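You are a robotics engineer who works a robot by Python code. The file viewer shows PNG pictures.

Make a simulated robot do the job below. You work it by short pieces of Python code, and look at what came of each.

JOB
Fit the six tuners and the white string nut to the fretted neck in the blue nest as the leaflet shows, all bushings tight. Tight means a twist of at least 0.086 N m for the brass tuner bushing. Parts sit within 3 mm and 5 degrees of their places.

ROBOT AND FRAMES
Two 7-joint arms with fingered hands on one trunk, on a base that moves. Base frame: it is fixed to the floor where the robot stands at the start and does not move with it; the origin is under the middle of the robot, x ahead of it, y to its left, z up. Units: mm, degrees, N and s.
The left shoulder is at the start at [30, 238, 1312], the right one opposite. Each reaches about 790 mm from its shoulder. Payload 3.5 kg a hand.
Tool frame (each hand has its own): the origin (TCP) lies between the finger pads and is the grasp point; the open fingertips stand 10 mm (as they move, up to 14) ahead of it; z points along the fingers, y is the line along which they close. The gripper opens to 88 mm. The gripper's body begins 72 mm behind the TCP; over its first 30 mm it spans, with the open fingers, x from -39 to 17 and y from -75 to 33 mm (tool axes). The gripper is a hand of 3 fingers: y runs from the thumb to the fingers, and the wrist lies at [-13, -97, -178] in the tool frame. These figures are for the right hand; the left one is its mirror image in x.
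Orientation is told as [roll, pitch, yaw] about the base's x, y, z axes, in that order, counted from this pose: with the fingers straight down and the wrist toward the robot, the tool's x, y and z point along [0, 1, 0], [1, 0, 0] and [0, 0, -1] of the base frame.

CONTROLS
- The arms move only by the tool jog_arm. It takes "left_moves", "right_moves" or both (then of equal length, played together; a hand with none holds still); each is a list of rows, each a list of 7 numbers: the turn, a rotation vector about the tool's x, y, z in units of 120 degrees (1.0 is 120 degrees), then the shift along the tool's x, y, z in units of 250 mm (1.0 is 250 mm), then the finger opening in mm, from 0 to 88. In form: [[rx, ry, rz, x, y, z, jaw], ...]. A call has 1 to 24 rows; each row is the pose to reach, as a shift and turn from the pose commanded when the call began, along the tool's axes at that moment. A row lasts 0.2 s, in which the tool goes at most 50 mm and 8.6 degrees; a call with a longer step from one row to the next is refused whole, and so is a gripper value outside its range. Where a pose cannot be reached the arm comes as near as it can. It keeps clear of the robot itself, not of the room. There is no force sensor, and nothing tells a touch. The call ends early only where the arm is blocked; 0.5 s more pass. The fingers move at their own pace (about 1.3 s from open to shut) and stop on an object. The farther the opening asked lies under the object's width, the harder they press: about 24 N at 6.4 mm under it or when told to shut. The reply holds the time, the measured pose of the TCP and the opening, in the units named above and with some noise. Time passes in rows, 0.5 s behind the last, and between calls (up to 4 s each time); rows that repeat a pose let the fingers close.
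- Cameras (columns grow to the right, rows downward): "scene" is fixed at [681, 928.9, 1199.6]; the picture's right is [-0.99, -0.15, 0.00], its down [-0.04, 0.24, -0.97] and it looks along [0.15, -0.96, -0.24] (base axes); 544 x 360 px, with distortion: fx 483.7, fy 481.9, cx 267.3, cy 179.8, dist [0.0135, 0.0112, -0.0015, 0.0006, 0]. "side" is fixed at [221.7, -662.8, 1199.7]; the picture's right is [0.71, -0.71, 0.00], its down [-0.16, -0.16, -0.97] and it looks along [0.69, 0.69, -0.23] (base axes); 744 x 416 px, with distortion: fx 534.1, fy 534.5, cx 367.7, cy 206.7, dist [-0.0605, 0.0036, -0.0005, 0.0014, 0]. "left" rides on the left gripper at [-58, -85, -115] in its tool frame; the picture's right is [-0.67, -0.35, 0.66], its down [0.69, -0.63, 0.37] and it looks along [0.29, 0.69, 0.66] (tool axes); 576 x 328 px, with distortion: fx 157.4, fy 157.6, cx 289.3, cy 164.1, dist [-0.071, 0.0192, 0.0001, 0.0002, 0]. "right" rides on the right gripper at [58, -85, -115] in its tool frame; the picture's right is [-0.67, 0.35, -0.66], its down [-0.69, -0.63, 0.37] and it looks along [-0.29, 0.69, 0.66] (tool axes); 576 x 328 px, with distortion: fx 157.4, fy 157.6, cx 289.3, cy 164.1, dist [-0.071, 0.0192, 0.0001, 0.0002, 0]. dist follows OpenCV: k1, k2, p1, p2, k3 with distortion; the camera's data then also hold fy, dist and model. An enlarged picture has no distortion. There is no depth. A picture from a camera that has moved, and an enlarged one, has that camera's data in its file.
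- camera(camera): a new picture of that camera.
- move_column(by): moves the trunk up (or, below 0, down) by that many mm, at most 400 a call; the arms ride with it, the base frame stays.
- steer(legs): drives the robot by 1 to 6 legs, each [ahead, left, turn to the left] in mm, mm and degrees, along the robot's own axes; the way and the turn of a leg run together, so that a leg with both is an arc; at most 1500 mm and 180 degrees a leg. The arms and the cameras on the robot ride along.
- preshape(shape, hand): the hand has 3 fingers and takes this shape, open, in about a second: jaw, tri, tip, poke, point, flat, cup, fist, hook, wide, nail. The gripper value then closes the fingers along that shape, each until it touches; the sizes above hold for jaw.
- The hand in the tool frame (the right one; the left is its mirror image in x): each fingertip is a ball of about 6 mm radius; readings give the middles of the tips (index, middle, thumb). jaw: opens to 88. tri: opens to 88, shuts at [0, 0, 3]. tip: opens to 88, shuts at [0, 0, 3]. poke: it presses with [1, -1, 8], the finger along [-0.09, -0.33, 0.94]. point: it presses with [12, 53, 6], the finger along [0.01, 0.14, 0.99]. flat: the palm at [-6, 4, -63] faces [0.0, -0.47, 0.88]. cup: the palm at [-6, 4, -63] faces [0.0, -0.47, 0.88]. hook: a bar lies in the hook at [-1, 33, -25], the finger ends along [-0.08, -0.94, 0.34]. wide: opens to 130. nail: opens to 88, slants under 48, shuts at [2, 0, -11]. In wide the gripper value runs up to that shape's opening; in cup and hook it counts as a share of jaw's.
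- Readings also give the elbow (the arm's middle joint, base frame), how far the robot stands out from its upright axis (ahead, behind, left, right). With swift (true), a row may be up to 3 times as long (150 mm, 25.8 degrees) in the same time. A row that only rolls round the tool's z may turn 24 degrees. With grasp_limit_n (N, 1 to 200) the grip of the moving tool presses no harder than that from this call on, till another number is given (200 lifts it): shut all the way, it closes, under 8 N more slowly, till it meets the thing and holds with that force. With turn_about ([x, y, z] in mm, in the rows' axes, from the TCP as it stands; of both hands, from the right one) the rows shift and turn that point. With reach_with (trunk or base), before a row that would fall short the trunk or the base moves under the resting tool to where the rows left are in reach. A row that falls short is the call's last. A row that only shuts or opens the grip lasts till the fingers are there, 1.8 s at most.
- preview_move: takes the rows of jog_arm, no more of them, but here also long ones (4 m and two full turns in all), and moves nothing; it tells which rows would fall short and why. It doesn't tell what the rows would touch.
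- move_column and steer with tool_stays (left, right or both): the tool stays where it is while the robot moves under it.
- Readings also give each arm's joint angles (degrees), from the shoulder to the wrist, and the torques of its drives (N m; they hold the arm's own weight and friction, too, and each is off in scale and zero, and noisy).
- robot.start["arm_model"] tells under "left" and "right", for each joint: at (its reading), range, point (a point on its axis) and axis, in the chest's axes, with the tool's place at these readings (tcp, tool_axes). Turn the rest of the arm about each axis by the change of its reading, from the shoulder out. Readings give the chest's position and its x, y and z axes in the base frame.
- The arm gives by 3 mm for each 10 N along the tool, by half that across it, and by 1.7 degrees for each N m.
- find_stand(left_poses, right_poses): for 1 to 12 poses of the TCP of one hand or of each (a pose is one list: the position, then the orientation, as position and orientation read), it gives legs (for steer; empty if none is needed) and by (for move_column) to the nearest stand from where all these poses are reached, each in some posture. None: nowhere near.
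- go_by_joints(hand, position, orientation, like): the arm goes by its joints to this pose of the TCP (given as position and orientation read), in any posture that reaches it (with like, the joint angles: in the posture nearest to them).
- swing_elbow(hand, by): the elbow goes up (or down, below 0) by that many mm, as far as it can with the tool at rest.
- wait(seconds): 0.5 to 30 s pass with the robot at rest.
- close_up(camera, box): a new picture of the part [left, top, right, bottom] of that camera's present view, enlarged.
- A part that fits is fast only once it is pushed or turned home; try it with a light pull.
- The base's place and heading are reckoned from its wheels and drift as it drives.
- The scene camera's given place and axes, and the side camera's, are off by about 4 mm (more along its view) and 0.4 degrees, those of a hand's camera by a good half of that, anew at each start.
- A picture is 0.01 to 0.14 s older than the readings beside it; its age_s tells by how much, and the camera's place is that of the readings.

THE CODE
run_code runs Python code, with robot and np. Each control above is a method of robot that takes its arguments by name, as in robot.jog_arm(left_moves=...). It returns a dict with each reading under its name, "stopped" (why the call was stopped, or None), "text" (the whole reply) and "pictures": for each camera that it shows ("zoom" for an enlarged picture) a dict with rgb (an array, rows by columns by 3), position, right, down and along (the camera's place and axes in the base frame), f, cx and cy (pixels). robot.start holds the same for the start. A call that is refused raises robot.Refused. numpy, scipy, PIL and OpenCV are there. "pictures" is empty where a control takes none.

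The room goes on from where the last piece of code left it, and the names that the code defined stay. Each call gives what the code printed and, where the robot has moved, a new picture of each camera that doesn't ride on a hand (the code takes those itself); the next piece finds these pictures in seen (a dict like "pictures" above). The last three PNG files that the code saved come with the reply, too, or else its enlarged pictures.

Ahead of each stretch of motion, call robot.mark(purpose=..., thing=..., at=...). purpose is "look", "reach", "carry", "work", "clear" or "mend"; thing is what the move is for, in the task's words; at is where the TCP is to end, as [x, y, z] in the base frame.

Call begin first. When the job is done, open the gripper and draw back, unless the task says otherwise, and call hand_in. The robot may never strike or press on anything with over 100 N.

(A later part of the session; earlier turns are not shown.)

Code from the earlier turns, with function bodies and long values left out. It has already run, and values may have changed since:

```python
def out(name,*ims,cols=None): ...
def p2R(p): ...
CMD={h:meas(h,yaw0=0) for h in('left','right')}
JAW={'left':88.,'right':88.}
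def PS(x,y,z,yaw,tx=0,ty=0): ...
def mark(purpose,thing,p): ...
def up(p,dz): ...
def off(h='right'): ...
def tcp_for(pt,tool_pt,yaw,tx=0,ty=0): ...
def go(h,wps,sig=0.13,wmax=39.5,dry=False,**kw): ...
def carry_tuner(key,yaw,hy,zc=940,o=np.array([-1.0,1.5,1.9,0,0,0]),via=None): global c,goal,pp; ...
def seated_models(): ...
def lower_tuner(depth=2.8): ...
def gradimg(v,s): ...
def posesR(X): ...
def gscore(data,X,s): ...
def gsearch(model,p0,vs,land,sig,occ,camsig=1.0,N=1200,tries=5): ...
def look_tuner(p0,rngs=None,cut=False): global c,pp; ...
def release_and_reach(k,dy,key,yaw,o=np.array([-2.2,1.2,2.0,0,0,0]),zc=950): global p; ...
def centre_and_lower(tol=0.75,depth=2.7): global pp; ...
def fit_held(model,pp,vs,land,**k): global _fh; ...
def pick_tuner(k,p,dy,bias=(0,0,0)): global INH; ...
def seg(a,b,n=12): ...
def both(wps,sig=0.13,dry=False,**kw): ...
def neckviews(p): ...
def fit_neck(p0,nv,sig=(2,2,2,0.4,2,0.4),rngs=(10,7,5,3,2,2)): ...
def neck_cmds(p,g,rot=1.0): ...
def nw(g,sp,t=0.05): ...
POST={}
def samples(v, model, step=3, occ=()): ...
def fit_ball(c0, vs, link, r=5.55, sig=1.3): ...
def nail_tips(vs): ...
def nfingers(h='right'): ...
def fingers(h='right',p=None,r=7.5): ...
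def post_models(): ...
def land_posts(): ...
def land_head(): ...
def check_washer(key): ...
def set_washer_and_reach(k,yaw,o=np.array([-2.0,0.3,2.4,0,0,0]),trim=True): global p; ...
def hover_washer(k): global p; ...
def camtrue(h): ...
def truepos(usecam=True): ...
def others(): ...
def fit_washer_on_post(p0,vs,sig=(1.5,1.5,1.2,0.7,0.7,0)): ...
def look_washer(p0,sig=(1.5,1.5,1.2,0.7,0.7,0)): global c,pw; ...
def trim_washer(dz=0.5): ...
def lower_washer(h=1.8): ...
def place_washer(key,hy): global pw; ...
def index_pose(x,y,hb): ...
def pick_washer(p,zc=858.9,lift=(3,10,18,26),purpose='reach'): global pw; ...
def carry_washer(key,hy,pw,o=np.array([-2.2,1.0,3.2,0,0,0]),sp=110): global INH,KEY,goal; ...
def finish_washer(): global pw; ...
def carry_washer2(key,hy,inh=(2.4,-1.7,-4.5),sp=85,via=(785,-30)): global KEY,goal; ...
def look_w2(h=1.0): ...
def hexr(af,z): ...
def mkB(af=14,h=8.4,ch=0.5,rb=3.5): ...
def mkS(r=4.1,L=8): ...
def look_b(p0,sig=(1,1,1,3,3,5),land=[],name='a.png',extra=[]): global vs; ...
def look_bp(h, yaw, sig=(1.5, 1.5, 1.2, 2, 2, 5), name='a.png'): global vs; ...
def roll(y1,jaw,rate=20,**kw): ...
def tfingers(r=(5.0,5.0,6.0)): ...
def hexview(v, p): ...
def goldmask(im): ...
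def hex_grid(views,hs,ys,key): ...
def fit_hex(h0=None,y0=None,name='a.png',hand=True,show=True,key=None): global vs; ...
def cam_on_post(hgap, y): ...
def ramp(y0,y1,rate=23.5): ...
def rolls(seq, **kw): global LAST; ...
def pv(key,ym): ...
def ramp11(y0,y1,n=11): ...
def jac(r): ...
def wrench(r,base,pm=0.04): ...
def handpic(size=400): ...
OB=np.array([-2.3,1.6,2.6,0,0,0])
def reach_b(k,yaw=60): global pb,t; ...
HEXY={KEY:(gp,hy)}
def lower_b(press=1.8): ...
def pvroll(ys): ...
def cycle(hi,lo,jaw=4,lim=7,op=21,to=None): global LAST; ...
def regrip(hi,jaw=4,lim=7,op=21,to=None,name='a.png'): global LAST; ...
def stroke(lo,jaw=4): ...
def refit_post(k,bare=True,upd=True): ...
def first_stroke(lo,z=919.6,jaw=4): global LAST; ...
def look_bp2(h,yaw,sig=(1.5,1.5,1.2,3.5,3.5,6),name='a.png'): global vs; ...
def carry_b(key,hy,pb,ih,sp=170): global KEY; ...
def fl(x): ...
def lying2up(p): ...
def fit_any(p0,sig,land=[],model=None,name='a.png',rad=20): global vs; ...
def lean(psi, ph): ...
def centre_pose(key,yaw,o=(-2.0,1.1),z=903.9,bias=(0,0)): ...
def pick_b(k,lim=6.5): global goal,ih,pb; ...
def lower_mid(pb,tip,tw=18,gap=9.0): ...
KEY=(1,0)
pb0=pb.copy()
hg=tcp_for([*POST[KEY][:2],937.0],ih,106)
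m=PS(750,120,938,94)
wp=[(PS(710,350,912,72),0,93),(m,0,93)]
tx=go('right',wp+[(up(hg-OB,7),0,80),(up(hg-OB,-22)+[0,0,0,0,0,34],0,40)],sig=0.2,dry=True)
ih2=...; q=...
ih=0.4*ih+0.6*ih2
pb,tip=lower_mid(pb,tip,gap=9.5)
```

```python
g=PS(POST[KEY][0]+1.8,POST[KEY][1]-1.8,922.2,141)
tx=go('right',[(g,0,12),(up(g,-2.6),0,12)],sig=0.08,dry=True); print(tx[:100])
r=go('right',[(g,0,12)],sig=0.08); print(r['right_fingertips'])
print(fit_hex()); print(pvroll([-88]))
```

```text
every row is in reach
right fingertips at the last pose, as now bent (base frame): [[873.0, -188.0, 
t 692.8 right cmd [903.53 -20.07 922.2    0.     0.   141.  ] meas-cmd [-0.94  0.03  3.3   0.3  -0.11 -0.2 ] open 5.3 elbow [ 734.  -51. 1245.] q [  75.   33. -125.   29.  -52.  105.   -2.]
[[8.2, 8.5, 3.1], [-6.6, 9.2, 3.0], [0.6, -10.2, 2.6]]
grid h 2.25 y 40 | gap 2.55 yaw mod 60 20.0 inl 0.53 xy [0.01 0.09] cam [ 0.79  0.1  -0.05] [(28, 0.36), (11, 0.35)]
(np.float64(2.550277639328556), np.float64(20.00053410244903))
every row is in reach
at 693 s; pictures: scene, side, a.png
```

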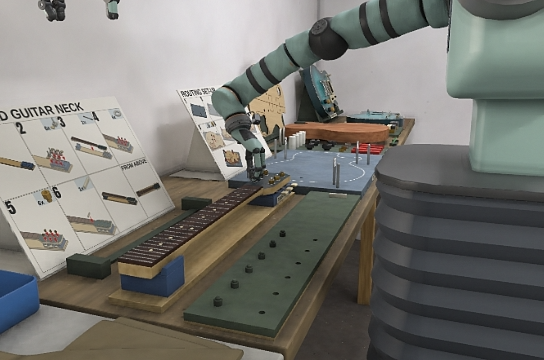

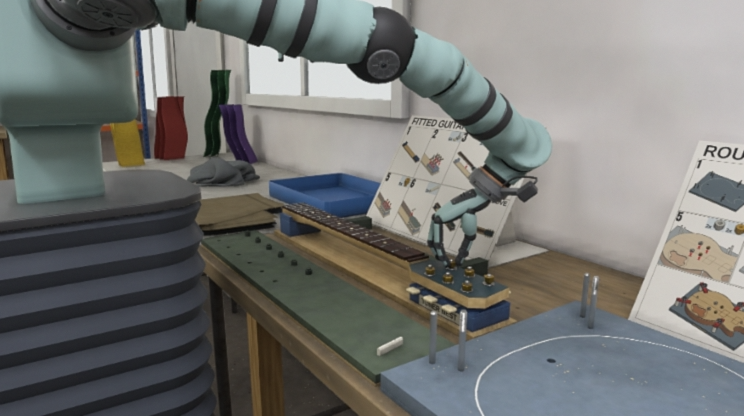

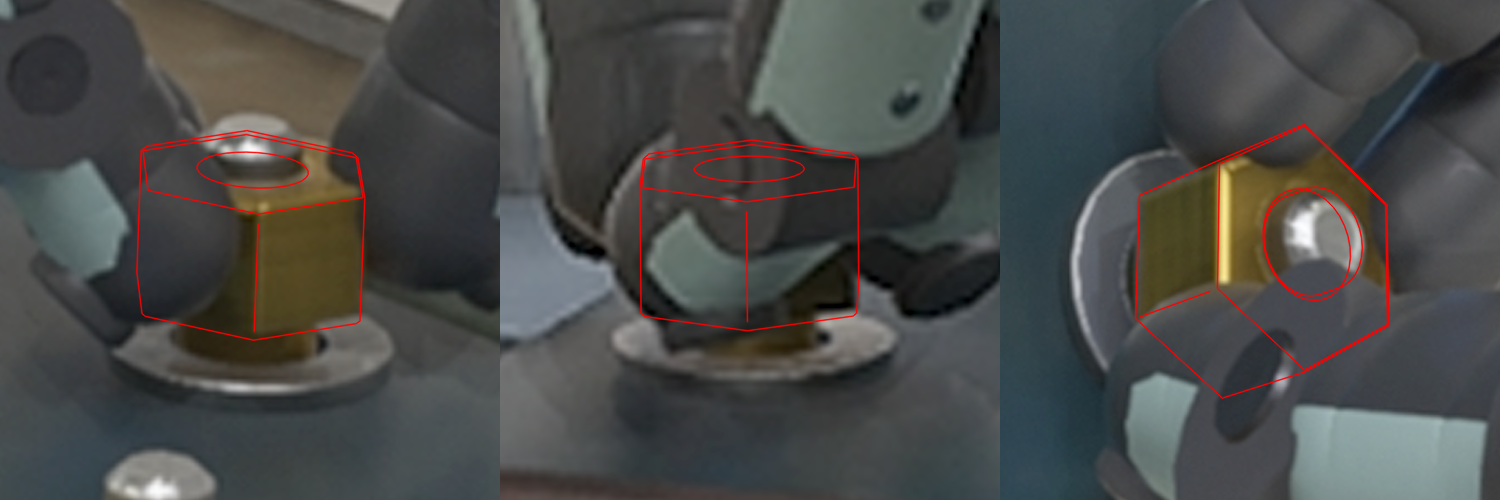

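```python
mark('work','brass tuner bushing',np.r_[POST[KEY][:2],922])
first_stroke(-87,z=920.0)
g_,y_=regrip(140,jaw=4,lim=7,to=np.r_[POST[KEY][:2]+[2.0,-1.0],919.3])
if g_<2.75:
    for i in range(3):
        stroke(-87); g_,y_=regrip(140,lim=8)
        if g_<0.2: break
```

```text
696.1 [-1.94  0.2   2.7   0.    0.    0.  ] 4.2 [[6.7, 6.0, 3.3], [-7.9, 6.1, 2.9], [1.2, -5.9, 0.7]] [  96.   29. -142.   80.  114.  -68.  173.]
701.7 [-2.1  -0.04  1.6   0.14  0.01 -0.  ] 6.0 [[6.7, 8.1, 3.1], [-6.9, 5.8, 3.2], [-0.3, -8.3, 1.8]]
grid h 1.25 y 55 | gap 1.34 yaw mod 60 35.5 inl 0.77 xy [-0.    0.02] cam [-0.27 -0.02 -0.03] [(30, 0.57), (46, 0.41)]
t 704.6 yaw -87.0 off [-2.49  0.4   2.2   0.21 -0.19 -0.  ] open 2.2 [[7.9, 7.8, 2.2], [-6.8, 4.6, 2.6], [-0.9, -10.1, 3.2]] tq [14.54, 5.81, 2.4, -4.57, -0.69, -0.43, 0.04] q [  97.   29. -142.   81.  114.  -68.  173.]
t 710.0 yaw 140.0 off [-2.24 -1.9   2.5  -0.13 -0.15 -0.3 ] open 9.7 [[6.7, 8.5, 2.9], [-8.1, 9.4, 4.0], [-0.1, -10.2, 2.3]] tq [15.45, 5.44, 3.15, -3.48, 0.64, 0.39, -0.03] q [  75.   35. -120.   33.  -56.  103.    2.]
grid h 2.00 y 35 | gap 1.94 yaw mod 60 22.6 inl 0.59 xy [ 0. -0.] cam [ 0.22 -0.26 -0.32] [(14, 0.55), (7, 0.44)]
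t 712.9 yaw -87.0 off [-3.81  1.46  3.6   0.3   0.01 -0.2 ] open 4.5 [[7.3, 8.5, 3.1], [-8.4, 5.3, 2.2], [-1.0, -6.7, 0.2]] tq [14.9, 4.86, 1.94, -4.47, -0.43, -0.35, 0.0] q [  97.   29. -143.   81.  114.  -68.  173.]
t 718.0 yaw 140.0 off [-2.64  0.16  2.    0.13  0.15 -0.3 ] open 9.8 [[6.7, 8.7, 3.0], [-7.2, 7.7, 3.3], [-0.1, -10.5, 2.2]] tq [14.95, 5.87, 2.51, -4.56, 0.19, 0.24, -0.03] q [  75.   34. -121.   31.  -55.  104.    1.]
grid h 1.00 y 10 | gap 0.90 yaw mod 60 10.1 inl 0.66 xy [-0.01 -0.01] cam [-0.56  0.53  0.44] [(11, 0.64), (12, 0.53)]
t 721.1 yaw -87.0 off [-3.92 -0.59  4.6   0.1   0.   -0.3 ] open 4.7 [[7.2, 7.3, 3.7], [-7.7, 2.3, 1.7], [-2.2, -3.9, 0.1]] tq [13.73, 5.25, 1.97, -4.15, -0.46, -0.36, 0.01] q [  96.   29. -142.   80.  115.  -68.  173.]
t 726.0 yaw 140.0 off [-0.87  1.53  1.9   0.22 -0.05 -0.3 ] open 6.8 [[8.9, 7.7, 3.2], [-7.1, 8.1, 2.0], [-0.6, -9.0, 1.3]] tq [14.75, 5.55, 2.47, -4.46, 0.19, 0.35, -0.05] q [  75.   34. -122.   31.  -54.  104.    1.]
grid h 0.00 y 0 | gap 0.18 yaw mod 60 16.0 inl 0.59 xy [-0.02  0.04] cam [-0.57 -0.13  0.07] [(7, 0.43), (3, 0.36)]
at 726 s; pictures: scene, side, a.png
```

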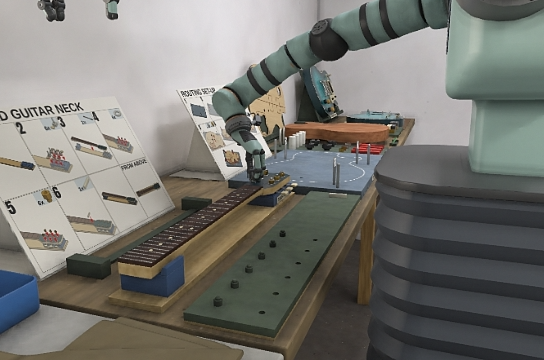

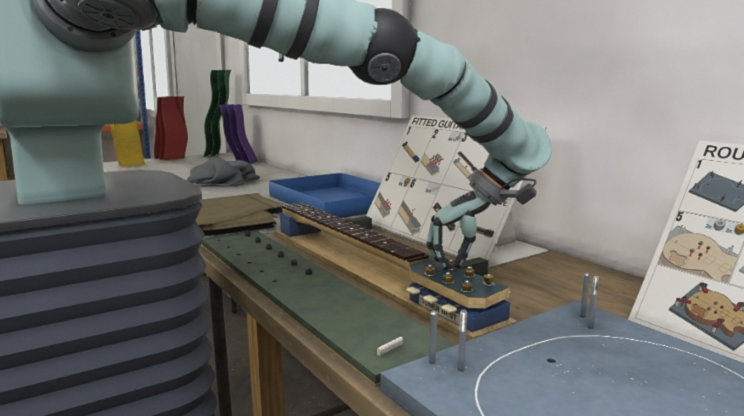

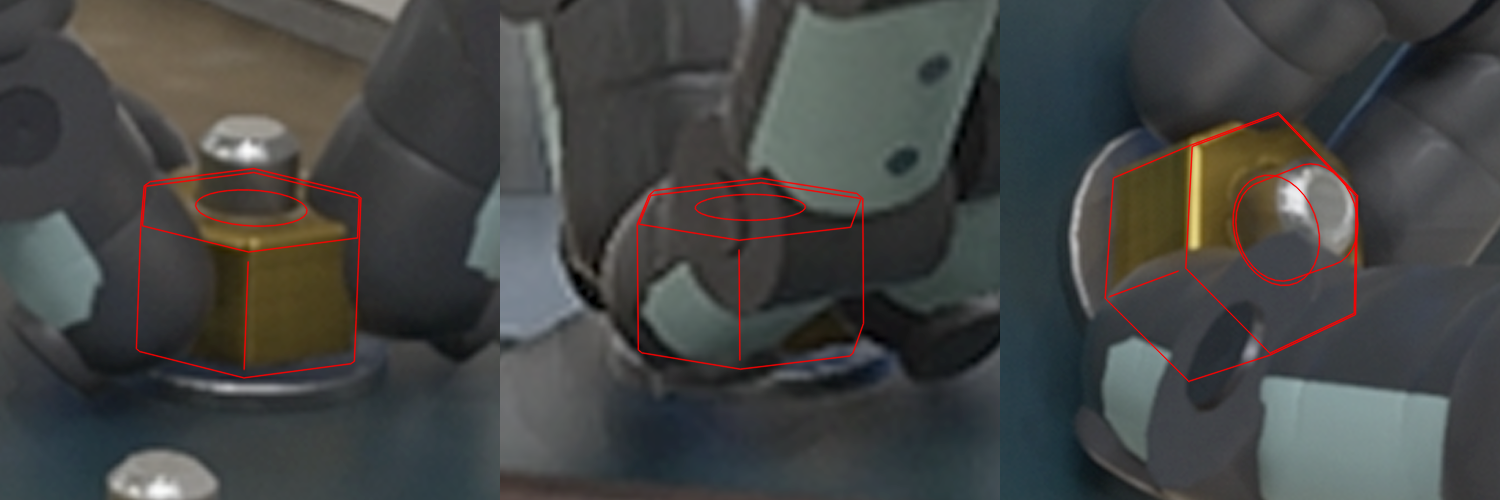

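```python
stroke(-80); g_,y_=regrip(128,lim=10); out('b.png',*fit_hex.raw)
```

```text
t 728.9 yaw -80.0 off [-3.93  1.03  8.7  -0.15 -0.33 -0.5 ] open 5.1 [[6.9, 7.4, 3.5], [-7.1, 8.5, 3.4], [-1.7, -3.1, -0.7]] tq [7.98, 3.21, 2.55, -1.68, 0.27, 0.88, -0.09] q [  96.   32. -139.   85.  106.  -69.  173.]
time: 728.9
left_position: [1000.3, 338.7, 1253.6]
left_orientation: [-0.2, -0.2, -11.0]
left_opening: 71.2
left_shape: jaw
left_fingertips: [[-4.9, 40.5, 3.6], [8.4, 41.3, 3.4], [0.1, -41.6, 3.2]]
left_joint angles: [77.8, 75.4, -54.3, 109.9, 101.5, -94.5, 81.8]
left_joint torques: [13.98, 4.64, 5.54, -0.06, -0.04, 0.05, -0.07]
left_elbow: [760.7, 609.9, 1366.1]
right_position: [881.6, -187.6, 928.0]
right_orientation: [0.3, -0.2, -91.5]
right_opening: 5.1
right_shape: tri
right_fingertips: [[6.9, 7.4, 3.5], [-7.1, 8.5, 3.4], [-1.7, -3.1, -0.7]]
right_joint angles: [96.3, 32.3, -139.2, 84.7, 105.5, -69.4, 173.2]
right_joint torques: [7.98, 3.21, 2.55, -1.68, 0.27, 0.88, -0.09]
right_elbow: [732.0, -164.4, 1348.6]
right joints allow a turn about the tool's z of: [20.0, -360.0]
trunk travel left (down, up): [-380.0, 75.0]
robot x, y, heading: [455.2, 182.4, -10.9]
stands out: [562.0, 265.0, 544.0, 353.0]
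chest position: [439.2, 188.5, 1303.4]
chest axes: [[0.9818, -0.1891, -0.0185], [0.1891, 0.982, -0.002], [0.0185, -0.0015, 0.9998]]
Traceback (most recent call last):
  File "code273", line 1, in <module>
    stroke(-80); g_,y_=regrip(128,lim=10); out('b.png',*fit_hex.raw)
    ~~~~~~^^^^^
  File "code184", line 10, in stroke
    def stroke(lo,jaw=4): return rolls([(y,jaw) for y in ramp(CMD['right'][5],lo)])
                                 ~~~~~^^^^^^^^^^^^^^^^^^^^^^^^^^^^^^^^^^^^^^^^^^^^^
  File "code167", line 10, in rolls
    if r['stopped'] or np.linalg.norm(off()[:3])>8 or abs(off()[5])>3: print(r['text']); raise RuntimeError('stopped')
                                                                                         ^^^^^^^^^^^^^^^^^^^^^^^^^^^^^
RuntimeError: stopped
at 729 s; pictures: scene, side
```

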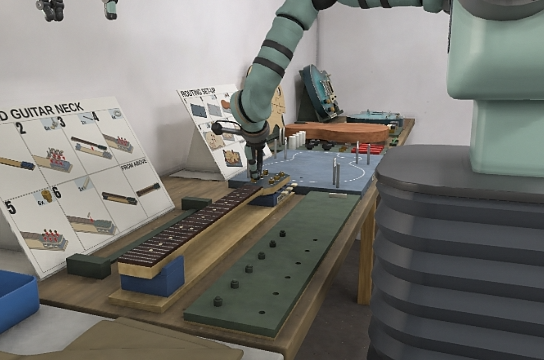

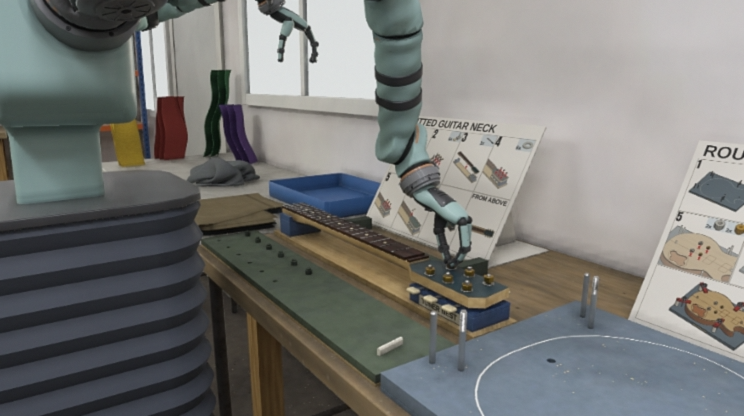

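```python
c0=CMD['right'].copy()
r=robot.jog_arm(right_moves=[[0,0,0,0,0,-3/250,21],[0,0,0,0,0,-3/250,21]]); LAST=r; CMD['right'][2]+=3; JAW['right']=21; print(off(),r['right_fingertips'])
print(fit_hex()); out('b.png',*fit_hex.raw)
```

```text
[-3.27 -0.26  2.9  -0.08 -0.12 -0.2 ] [[6.8, 16.6, 3.6], [-6.4, 16.7, 3.2], [1.4, -18.1, 2.3]]
grid h 0.25 y 45 | gap 0.52 yaw mod 60 38.0 inl 0.45 xy [0.01 0.03] cam [-0.31 -0.25 -0.03] [(42, 0.43), (49, 0.39)]
(np.float64(0.5160169043567748), np.float64(38.032540072551015))
at 730 s; pictures: scene, side, a.png, b.png
```

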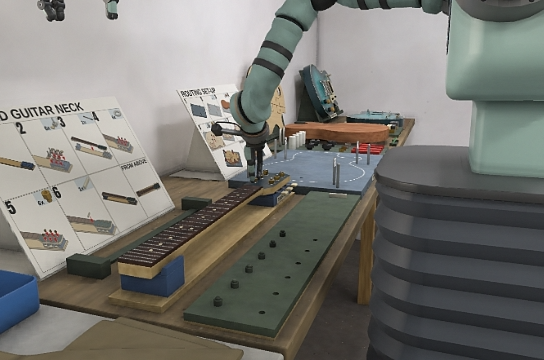

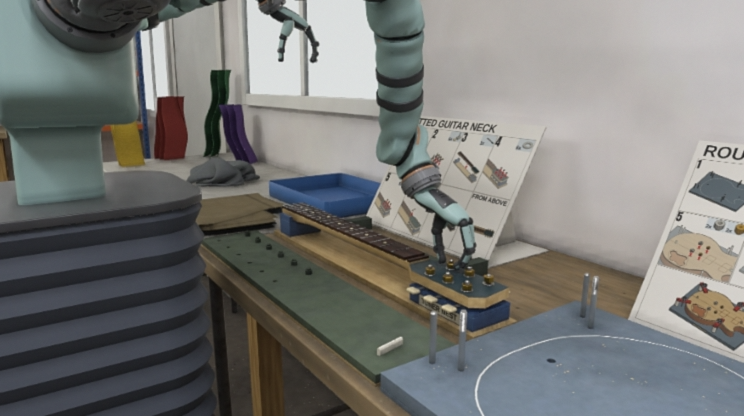

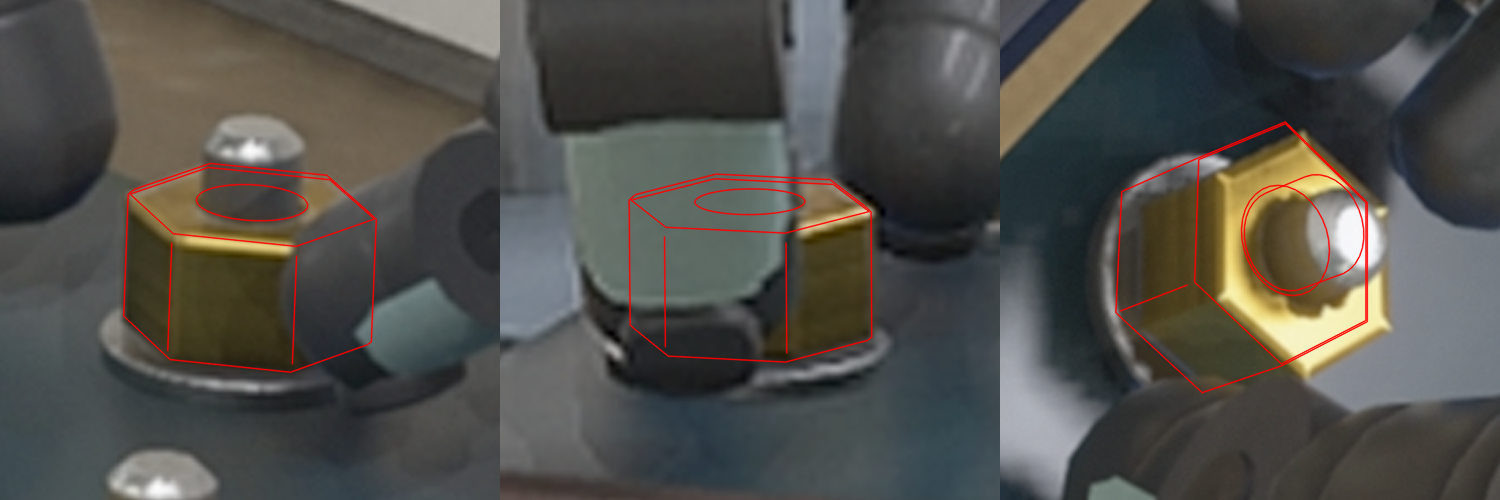

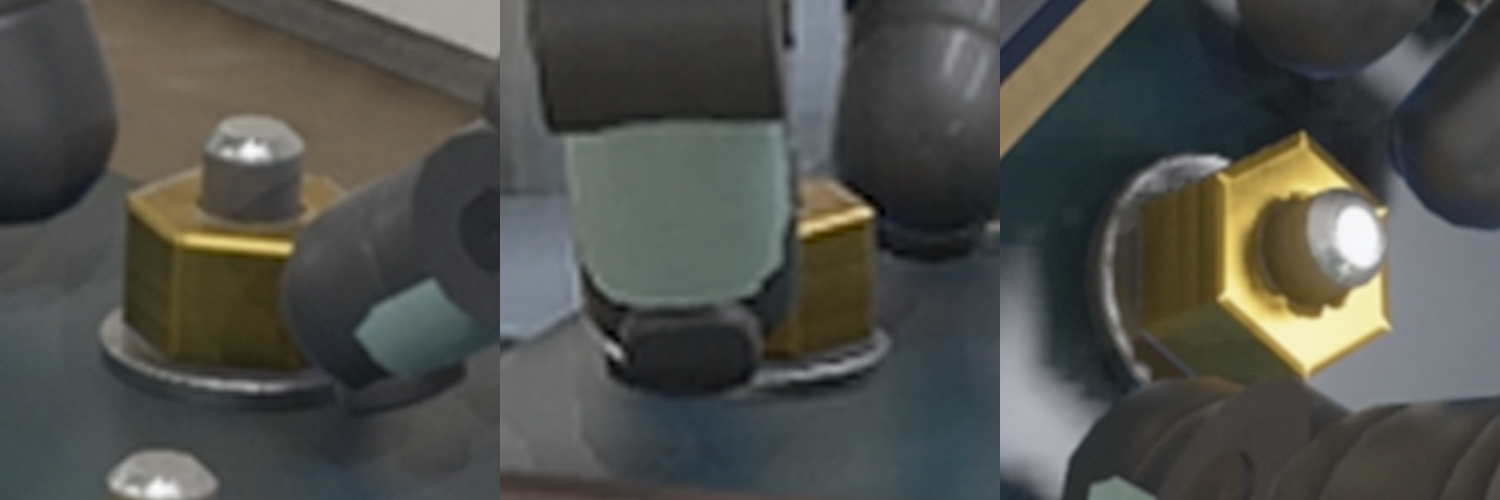

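```python
print(regrip(118,lim=9,to=np.r_[POST[KEY][:2]+[2.0,-1.2],919.5])); a0=fit_hex.raw; h0=handpic(500)
r=stroke(-32); h1=handpic(500)
print(fit_hex()); out('b.png',a0[0],h0,h1,fit_hex.raw[0],cols=4)
```

```text
735.0 [-2.06 -1.05  1.4   0.18  0.09 -0.2 ] 5.7 [[7.4, 6.9, 3.0], [-7.5, 8.4, 3.0], [-0.4, -9.1, 2.0]]
grid h 0.00 y 45 | gap -0.01 yaw mod 60 42.8 inl 0.70 xy [-0.    0.01] cam [ 0.06 -0.22  0.14] [(44, 0.67), (52, 0.48)]
(np.float64(-0.013111668060332704), np.float64(42.84407853015774))
t 737.2 yaw -32.0 off [-2.37  0.01  3.2  -0.02 -0.22  0.  ] open 5.8 [[8.0, 6.2, 3.3], [-7.5, 8.4, 3.0], [-1.5, -10.4, 1.8]] tq [12.1, 4.26, 4.63, -1.73, -0.19, -0.19, 0.0] q [  82.   54. -120.  100.   55.  -66.  147.]
grid h -0.50 y 0 | gap -0.48 yaw mod 60 33.6 inl 0.37 xy [ 0.04 -0.03] cam [-0.26  0.03 -0.18] [(2, 0.29), (42, 0.25)]
(np.float64(-0.47846919607400196), np.float64(33.61635007591739))
at 737 s; pictures: scene, side, a.png, b.png
```

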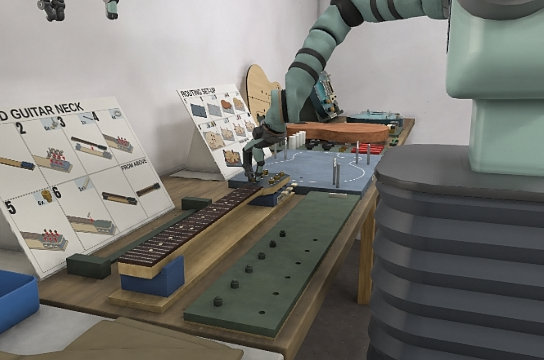

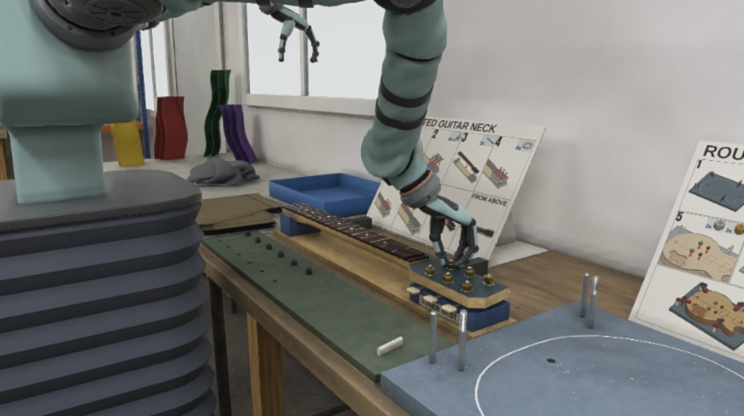

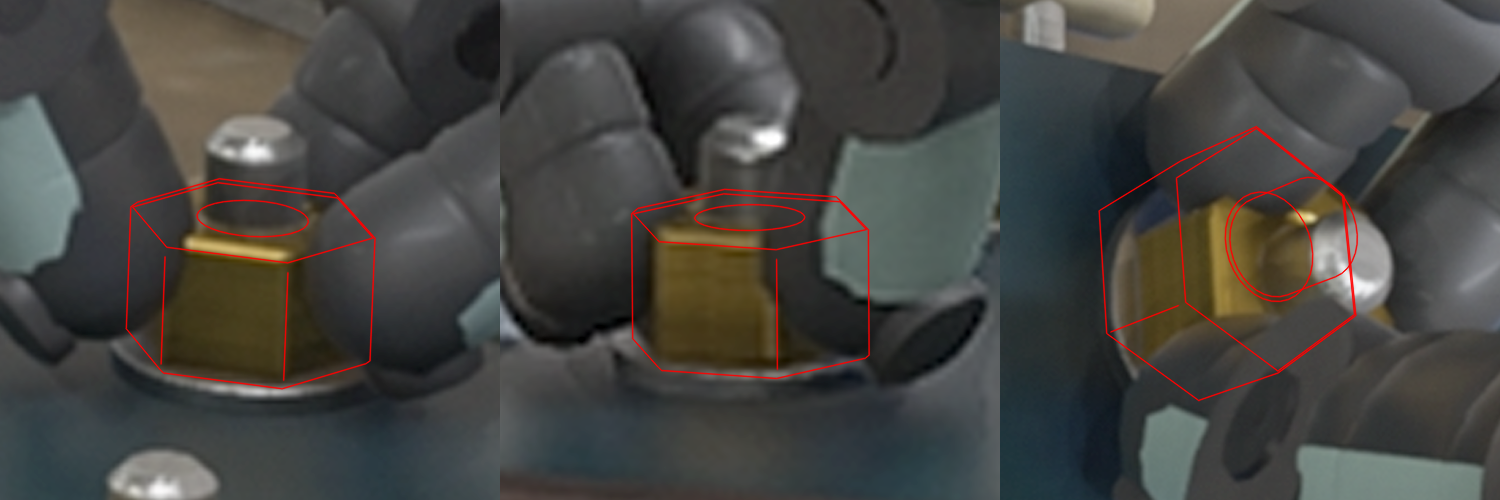

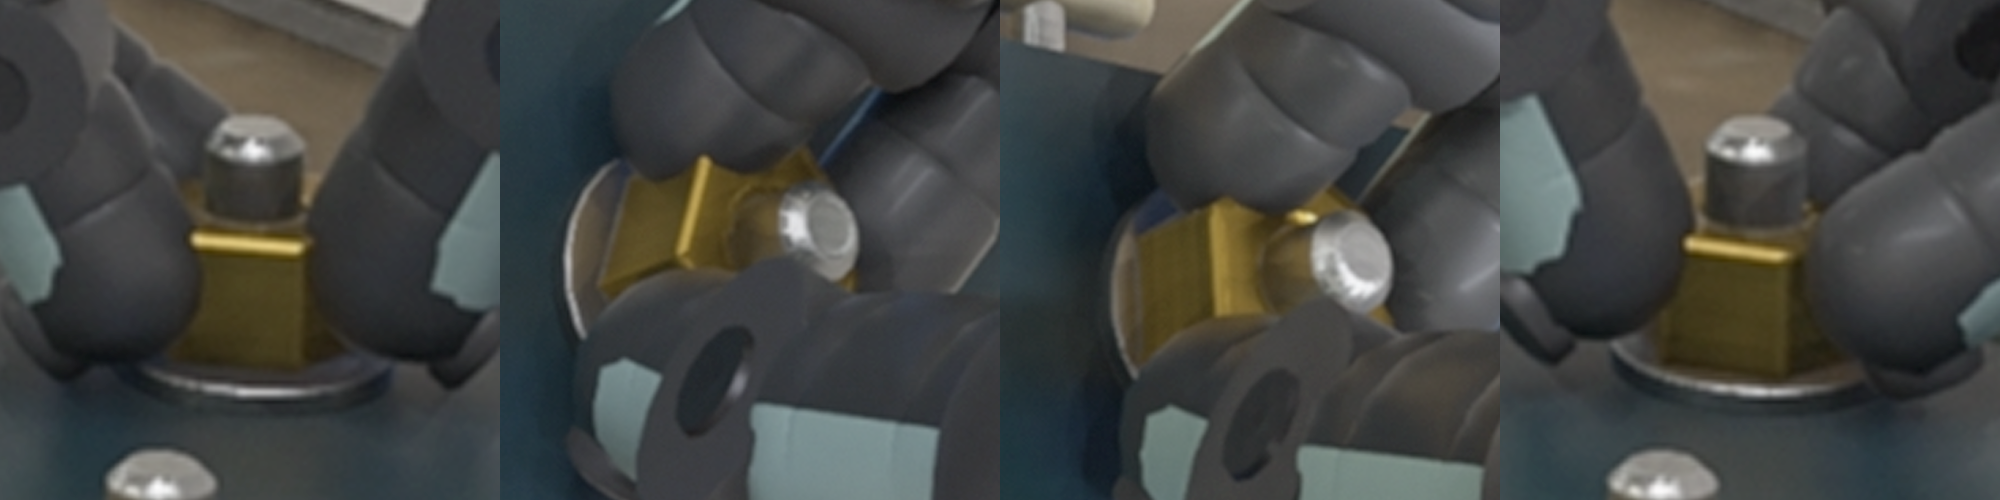

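```python
r=stroke(-77); h2=handpic(500)
r=rolls([(-77,21)])
print(fit_hex()); out('b.png',h1,h2,*fit_hex.raw[::2],cols=4)
```

```text
t 738.4 yaw -77.0 off [-4.38  2.47  3.2   0.    0.   -0.1 ] open 5.3 [[6.9, 7.6, 3.8], [-7.3, 7.0, 1.3], [1.5, -9.1, 1.7]] tq [14.51, 4.96, 3.21, -3.86, -0.67, -0.13, 0.04] q [  93.   35. -135.   85.  100.  -72.  172.]
t 740.0 yaw -77.0 off [-1.53  0.38  2.3   0.1   0.02  0.  ] open 19.0 [[8.2, 15.8, 2.9], [-8.3, 15.9, 4.2], [-0.4, -17.3, 3.0]] tq [13.44, 4.68, 3.04, -3.18, -0.23, -0.51, -0.05] q [  93.   35. -135.   85.  100.  -72.  172.]
grid h -0.25 y 50 | gap 0.07 yaw mod 60 42.4 inl 0.51 xy [ 0.11 -0.05] cam [0.12 0.14 0.45] [(50, 0.45), (37, 0.4)]
(np.float64(0.071284509910015), np.float64(42.41347951822414))
at 740 s; pictures: scene, side, a.png, b.png
```

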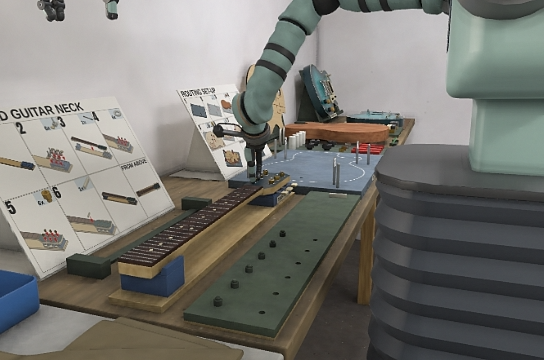

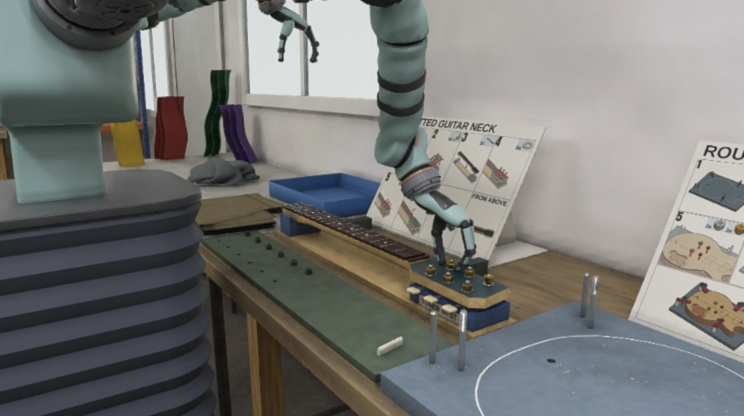

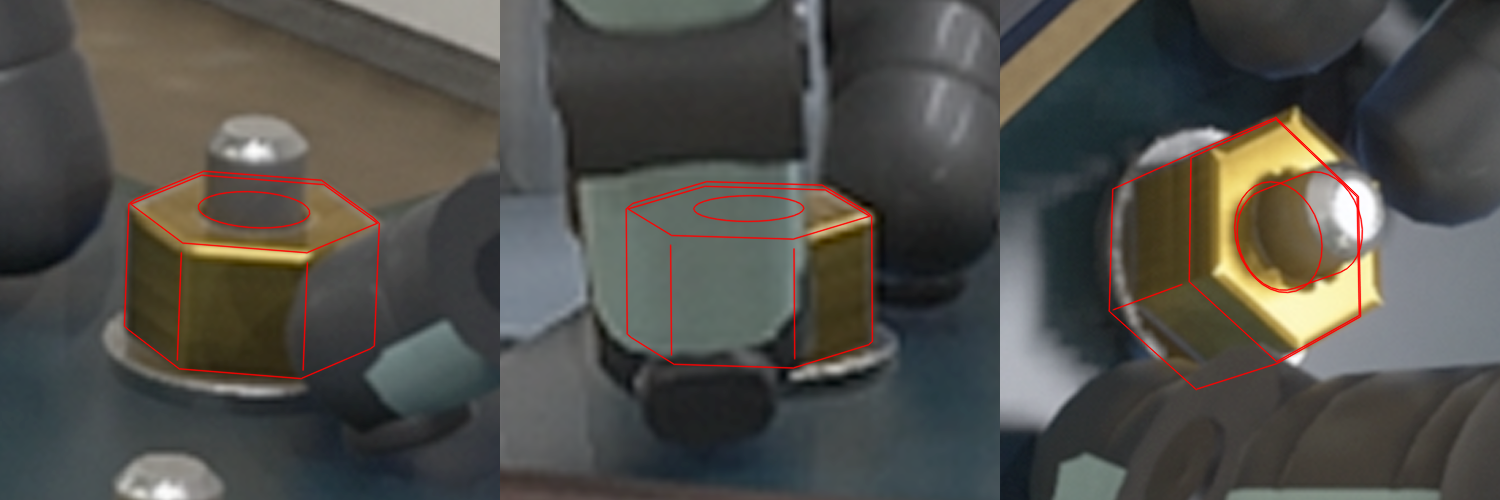

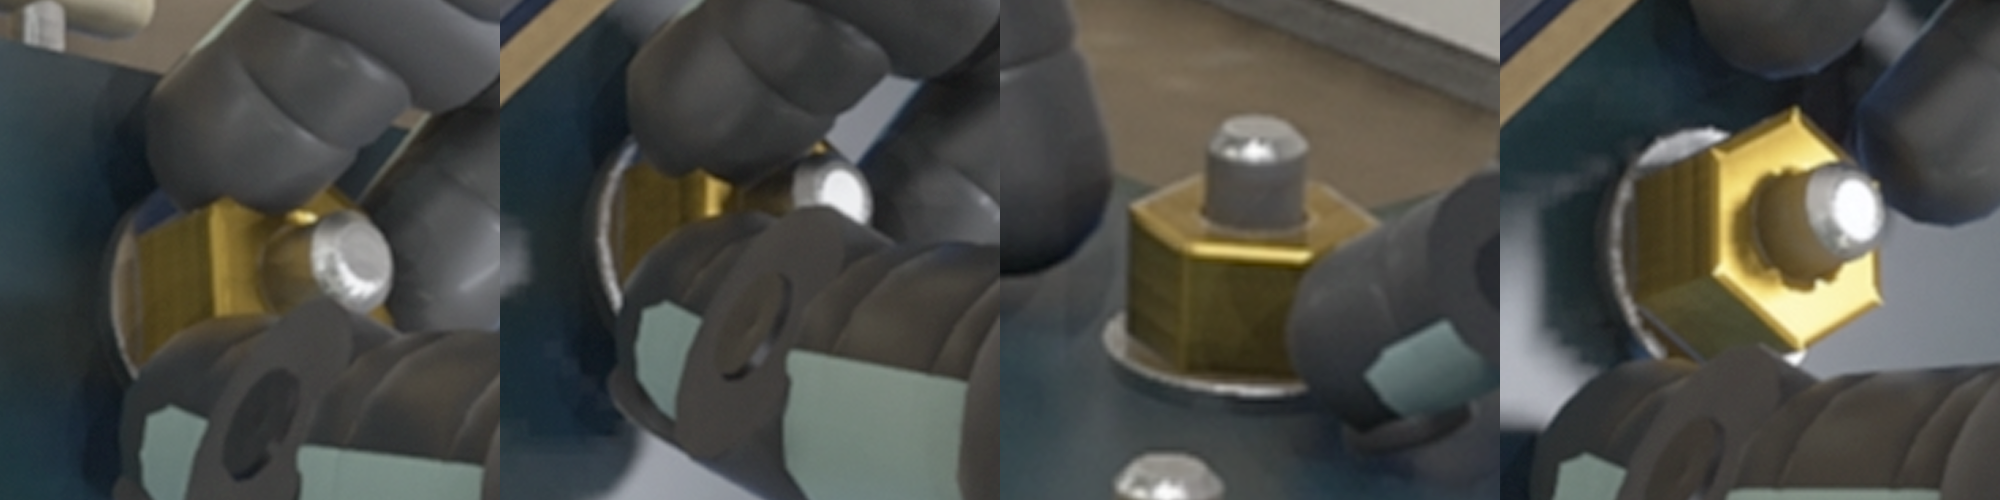

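```python
c0=CMD['right'].copy(); HEXY[(1,0)]=(0.07,42.4)
KEY=(1,2); hi=120
g=PS(POST[KEY][0]+2.1,POST[KEY][1]-1.1,921.3,hi)
a=up(c0,18); a[5]+=20; b=up(g,17); b[5]=hi-25
wp=[(a,22,45),(b,23,60),(g,22,30)]
tx=go('right',wp,sig=0.1,dry=True); print(tx[:300])
if tx.startswith('every'):
    mark('reach','brass tuner bushing',g+OB)
    go('right',wp,sig=0.1)
    rolls([(hi,4)],grasp_limit_n=7)
    print(fit_hex()); print(pvroll([-86]))
```

```text
right hand would fall short: row 21, 22, 23, 24 (row 21: joint 3, 7 at its end (1 is at the shoulder); short by 2.0 mm and 137.0 degrees; another posture of the arm reaches the last pose; with reach_with the robot looks for a place from which the rows are in reach)
right fingertips at the last pose,
at 740 s; pictures: scene, side
```

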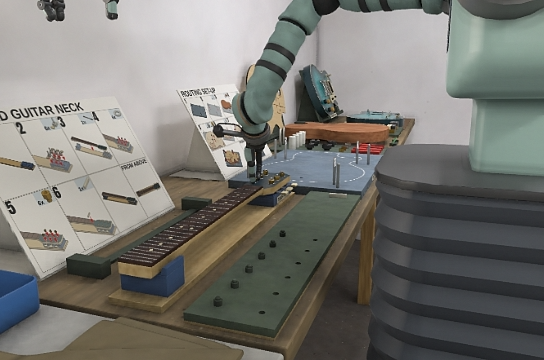

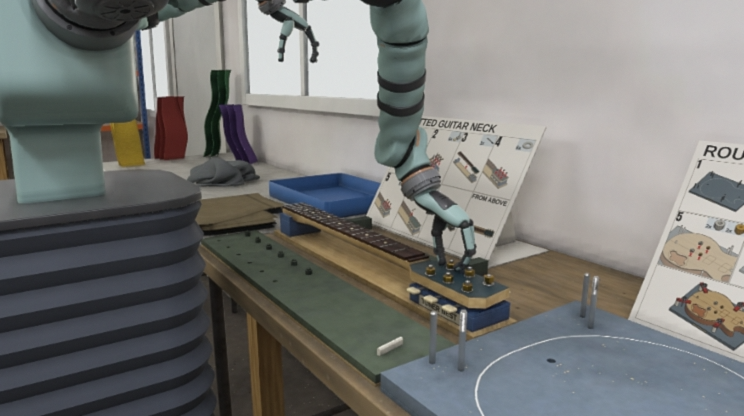

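```python
g=PS(POST[KEY][0]+2.1,POST[KEY][1]-1.1,920.8,20)
a=up(c0,18); a[5]+=16; b=up(g,17); b[5]=g[5]-22
wp=[(a,22,45),(b,23,65),(g,22,30)]
tx=go('right',wp,sig=0.1,dry=True); print(tx[:300])
if tx.startswith('every'):
    mark('reach','brass tuner bushing',g+OB)
    go('right',wp,sig=0.1)
    for hi in (135,130,125,120,115,110):
        tx=pvroll([hi,-86]); print(hi,tx)
        if tx.startswith('every'): break
    print(regrip(hi,lim=7))
```

```text
every row is in reach
right fingertips at the last pose, as now bent (base frame): [[883.0, -258.0, 920.0], [885.0, -273.0, 920.0], [851.0, -271.0, 920.0]]
t 743.4 right cmd [903.58 -99.68 920.8    0.     0.    20.  ] meas-cmd [-2.    0.49  2.6   0.09  0.03 -0.1 ] open 21.8 elbow [ 642. -203. 1329.] q [  77.   70. -122.   90.   12.   -6.   98.]
135 right hand would fall short: row 8, 9 (row 8: the arm is stretched; short by 1.0 mm and 13.0 degrees; another posture of the arm reaches the last pose; with reach_with the robot looks for a place from
130 right hand would fall short: row 8 (row 8: the arm is stretched; short by 2.0 mm and 7.0 degrees; another posture of the arm reaches the last pose; with reach_with the robot looks for a place from whi
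125 right hand would fall short: row 8 (row 8: the arm is stretched; short by 1.0 mm and 3.0 degrees; another posture of the arm reaches the last pose; with reach_with the robot looks for a place from whi
120 every row is in reach
t 747.3 yaw 120.0 off [-1.91 -1.02  1.4   0.31  0.06 -0.3 ] open 9.8 [[6.5, 10.1, 3.6], [-7.4, 8.0, 2.2], [-0.2, -10.4, 2.4]] tq [14.62, 7.74, 1.49, -5.03, 0.17, 0.21, -0.02] q [  68.   37. -127.   16.  -43.  110.    1.]
grid h 2.75 y 25 | gap 2.84 yaw mod 60 22.1 inl 0.73 xy [0.01 0.02] cam [ 0.51 -0.05 -0.14] [(21, 0.73), (21, 0.73)]
(np.float64(2.8363762480230434), np.float64(22.08643120514912))
at 747 s; pictures: scene, side, a.png
```

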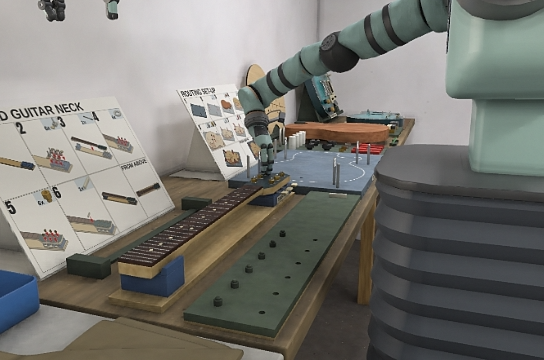

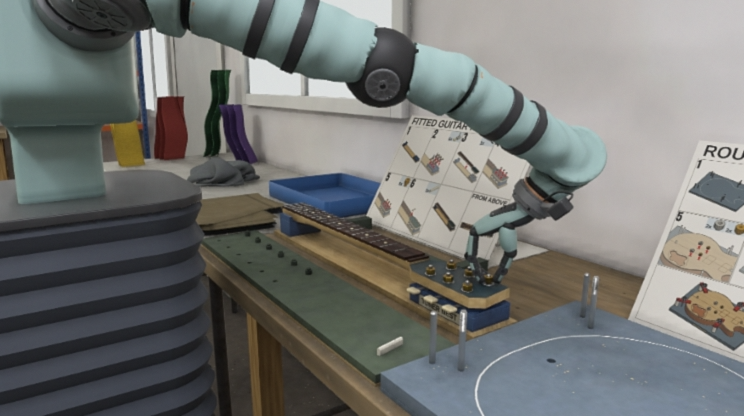

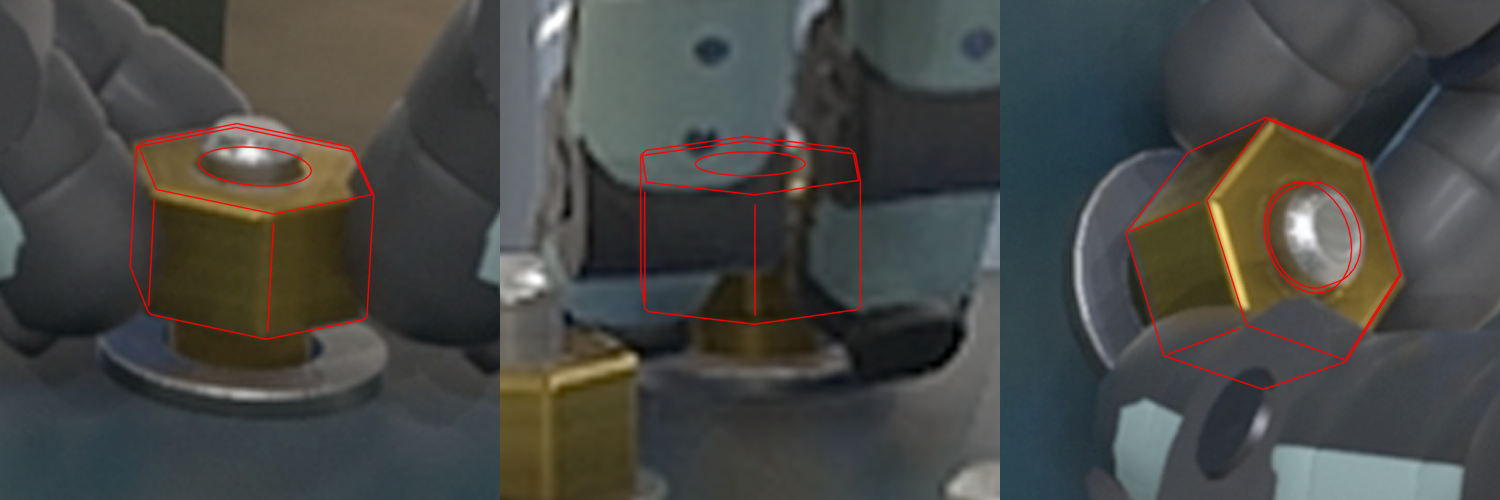

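```python
mark('work','brass tuner bushing',np.r_[POST[KEY][:2],922])
first_stroke(-80,z=919.3)
g_,y_=regrip(119,jaw=4,lim=7,to=np.r_[POST[KEY][:2]+[2.2,-1.1],919.6])
if g_<2.7:
    for i in range(3):
        stroke(-80); g_,y_=regrip(119,lim=7)
        if g_<0.0: break
```

```text
750.2 [-2.31  1.43  3.3   0.25 -0.26 -0.2 ] 3.9 [[7.2, 6.7, 3.4], [-7.3, 5.9, 2.3], [-0.6, -8.2, 1.8]] [  81.   51. -118.   84.   90.  -82.  168.]
755.3 [-0.14 -0.15  1.3   0.22  0.01 -0.3 ] 8.0 [[7.3, 6.9, 1.8], [-7.5, 5.8, 2.9], [0.7, -6.5, 1.8]]
grid h 2.00 y 0 | gap 2.24 yaw mod 60 44.9 inl 0.62 xy [0.03 0.01] cam [ 0.15 -0.09 -0.04] [(50, 0.48), (57, 0.38)]
t 758.5 yaw -80.0 off [-2.14  0.69  1.9   0.13 -0.18 -0.5 ] open 4.6 [[6.4, 5.5, 2.5], [-7.8, 4.1, 1.4], [0.7, -6.5, 1.8]] tq [13.14, 6.62, 3.93, -2.66, -0.42, -0.67, 0.01] q [  80.   52. -116.   85.   90.  -84.  168.]
t 763.4 yaw 119.0 off [ 0.33  0.05  1.4   0.22  0.01 -0.5 ] open 7.0 [[8.3, 7.9, 2.8], [-7.6, 8.5, 2.4], [-1.0, -6.5, 1.3]] tq [14.06, 7.53, 1.6, -4.71, 0.18, 0.27, -0.06] q [  67.   36. -126.   14.  -44.  111.    2.]
grid h 1.50 y 0 | gap 1.35 yaw mod 60 41.3 inl 0.41 xy [-0.01 -0.03] cam [ 0.03 -0.02  0.07] [(35, 0.38), (53, 0.33)]
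t 765.9 yaw -80.0 off [-1.12  0.17  2.    0.25 -0.26 -0.3 ] open 4.5 [[7.9, 6.0, 3.1], [-7.7, 8.6, 2.6], [-0.9, -9.1, 1.8]] tq [12.8, 5.02, 3.84, -2.78, -0.3, -0.26, -0.07] q [  81.   51. -118.   85.   90.  -82.  168.]
t 770.6 yaw 119.0 off [-0.13 -0.75  2.    0.36 -0.03 -0.4 ] open 8.2 [[6.9, 8.0, 2.3], [-6.5, 7.9, 2.4], [1.4, -6.7, 0.9]] tq [13.59, 7.4, 1.19, -5.26, -0.05, 0.16, -0.05] q [  66.   36. -120.   12.  -50.  112.    1.]
grid h 1.25 y 0 | gap 1.39 yaw mod 60 46.0 inl 0.69 xy [-0.    0.04] cam [-0.1   0.02  0.02] [(49, 0.6), (60, 0.49)]
t 773.1 yaw -80.0 off [-2.1   1.    2.   -0.03 -0.41 -0.2 ] open 7.5 [[6.3, 5.6, 2.4], [-7.3, 7.3, 2.2], [0.4, -6.2, 0.4]] tq [13.4, 6.59, 3.65, -3.93, -0.73, -0.86, -0.01] q [  82.   51. -119.   85.   90.  -81.  168.]
t 777.6 yaw 119.0 off [-0.61 -0.34  2.3   0.36 -0.03 -0.2 ] open 6.7 [[7.5, 8.3, 2.9], [-7.0, 8.2, 3.5], [0.6, -7.4, 1.6]] tq [14.16, 7.46, 1.29, -4.58, 0.01, 0.18, -0.07] q [  66.   36. -121.   13.  -48.  112.    1.]
grid h 0.75 y 40 | gap 0.74 yaw mod 60 45.0 inl 0.61 xy [ 0. -0.] cam [0.07 0.55 0.5 ] [(43, 0.6), (36, 0.52)]
at 778 s; pictures: scene, side, a.png
```

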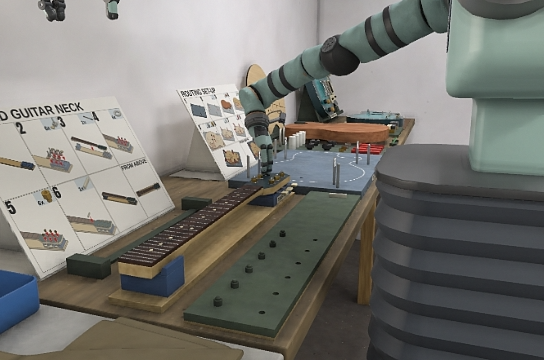

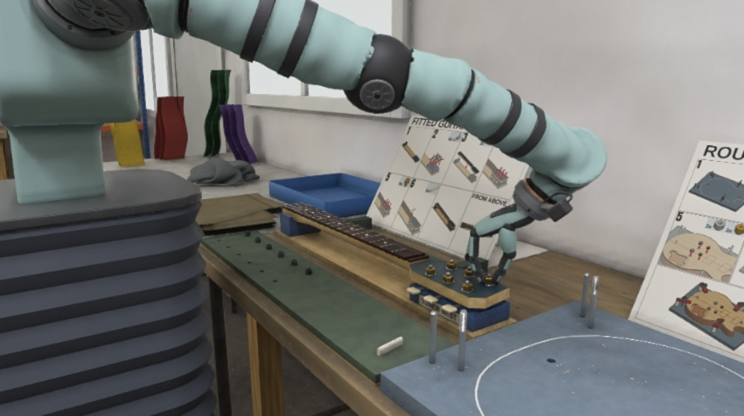

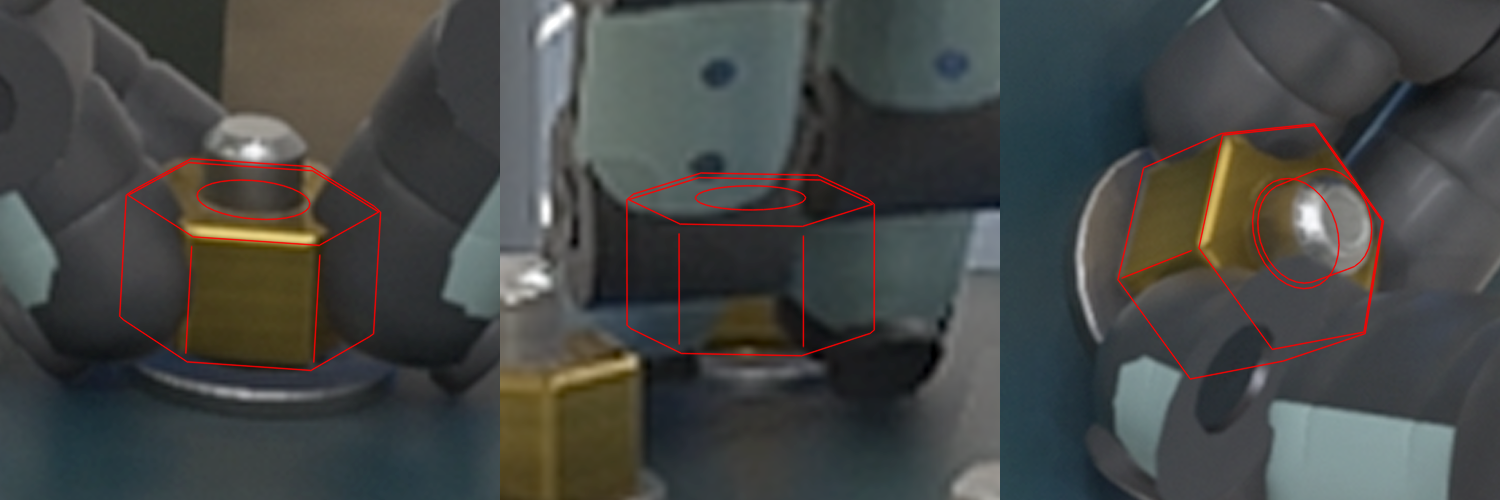

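```python
stroke(-80); g_,y_=regrip(119,lim=9)
```

```text
t 780.1 yaw -80.0 off [-1.61  1.1   1.1   0.1   0.02  0.1 ] open 5.1 [[7.4, 7.2, 3.5], [-7.4, 5.0, 1.7], [-0.9, -6.0, 2.1]] tq [13.53, 6.33, 3.99, -3.69, -0.79, -0.88, -0.02] q [  82.   51. -118.   85.   91.  -82.  167.]
t 784.8 yaw 119.0 off [-0.44 -1.22  1.4   0.27 -0.08 -0.2 ] open 5.6 [[7.1, 6.0, 3.3], [-7.4, 5.0, 1.7], [0.8, -6.5, 0.8]] tq [13.66, 5.95, 1.46, -4.3, 0.36, 0.18, -0.07] q [  67.   36. -126.   13.  -44.  112.    0.]
grid h -0.50 y 55 | gap -0.52 yaw mod 60 11.0 inl 0.29 xy [ 0.   -0.03] cam [-0.52 -0.38 -0.38] [(47, 0.24), (55, 0.21)]
at 785 s; pictures: scene, side, a.png
```

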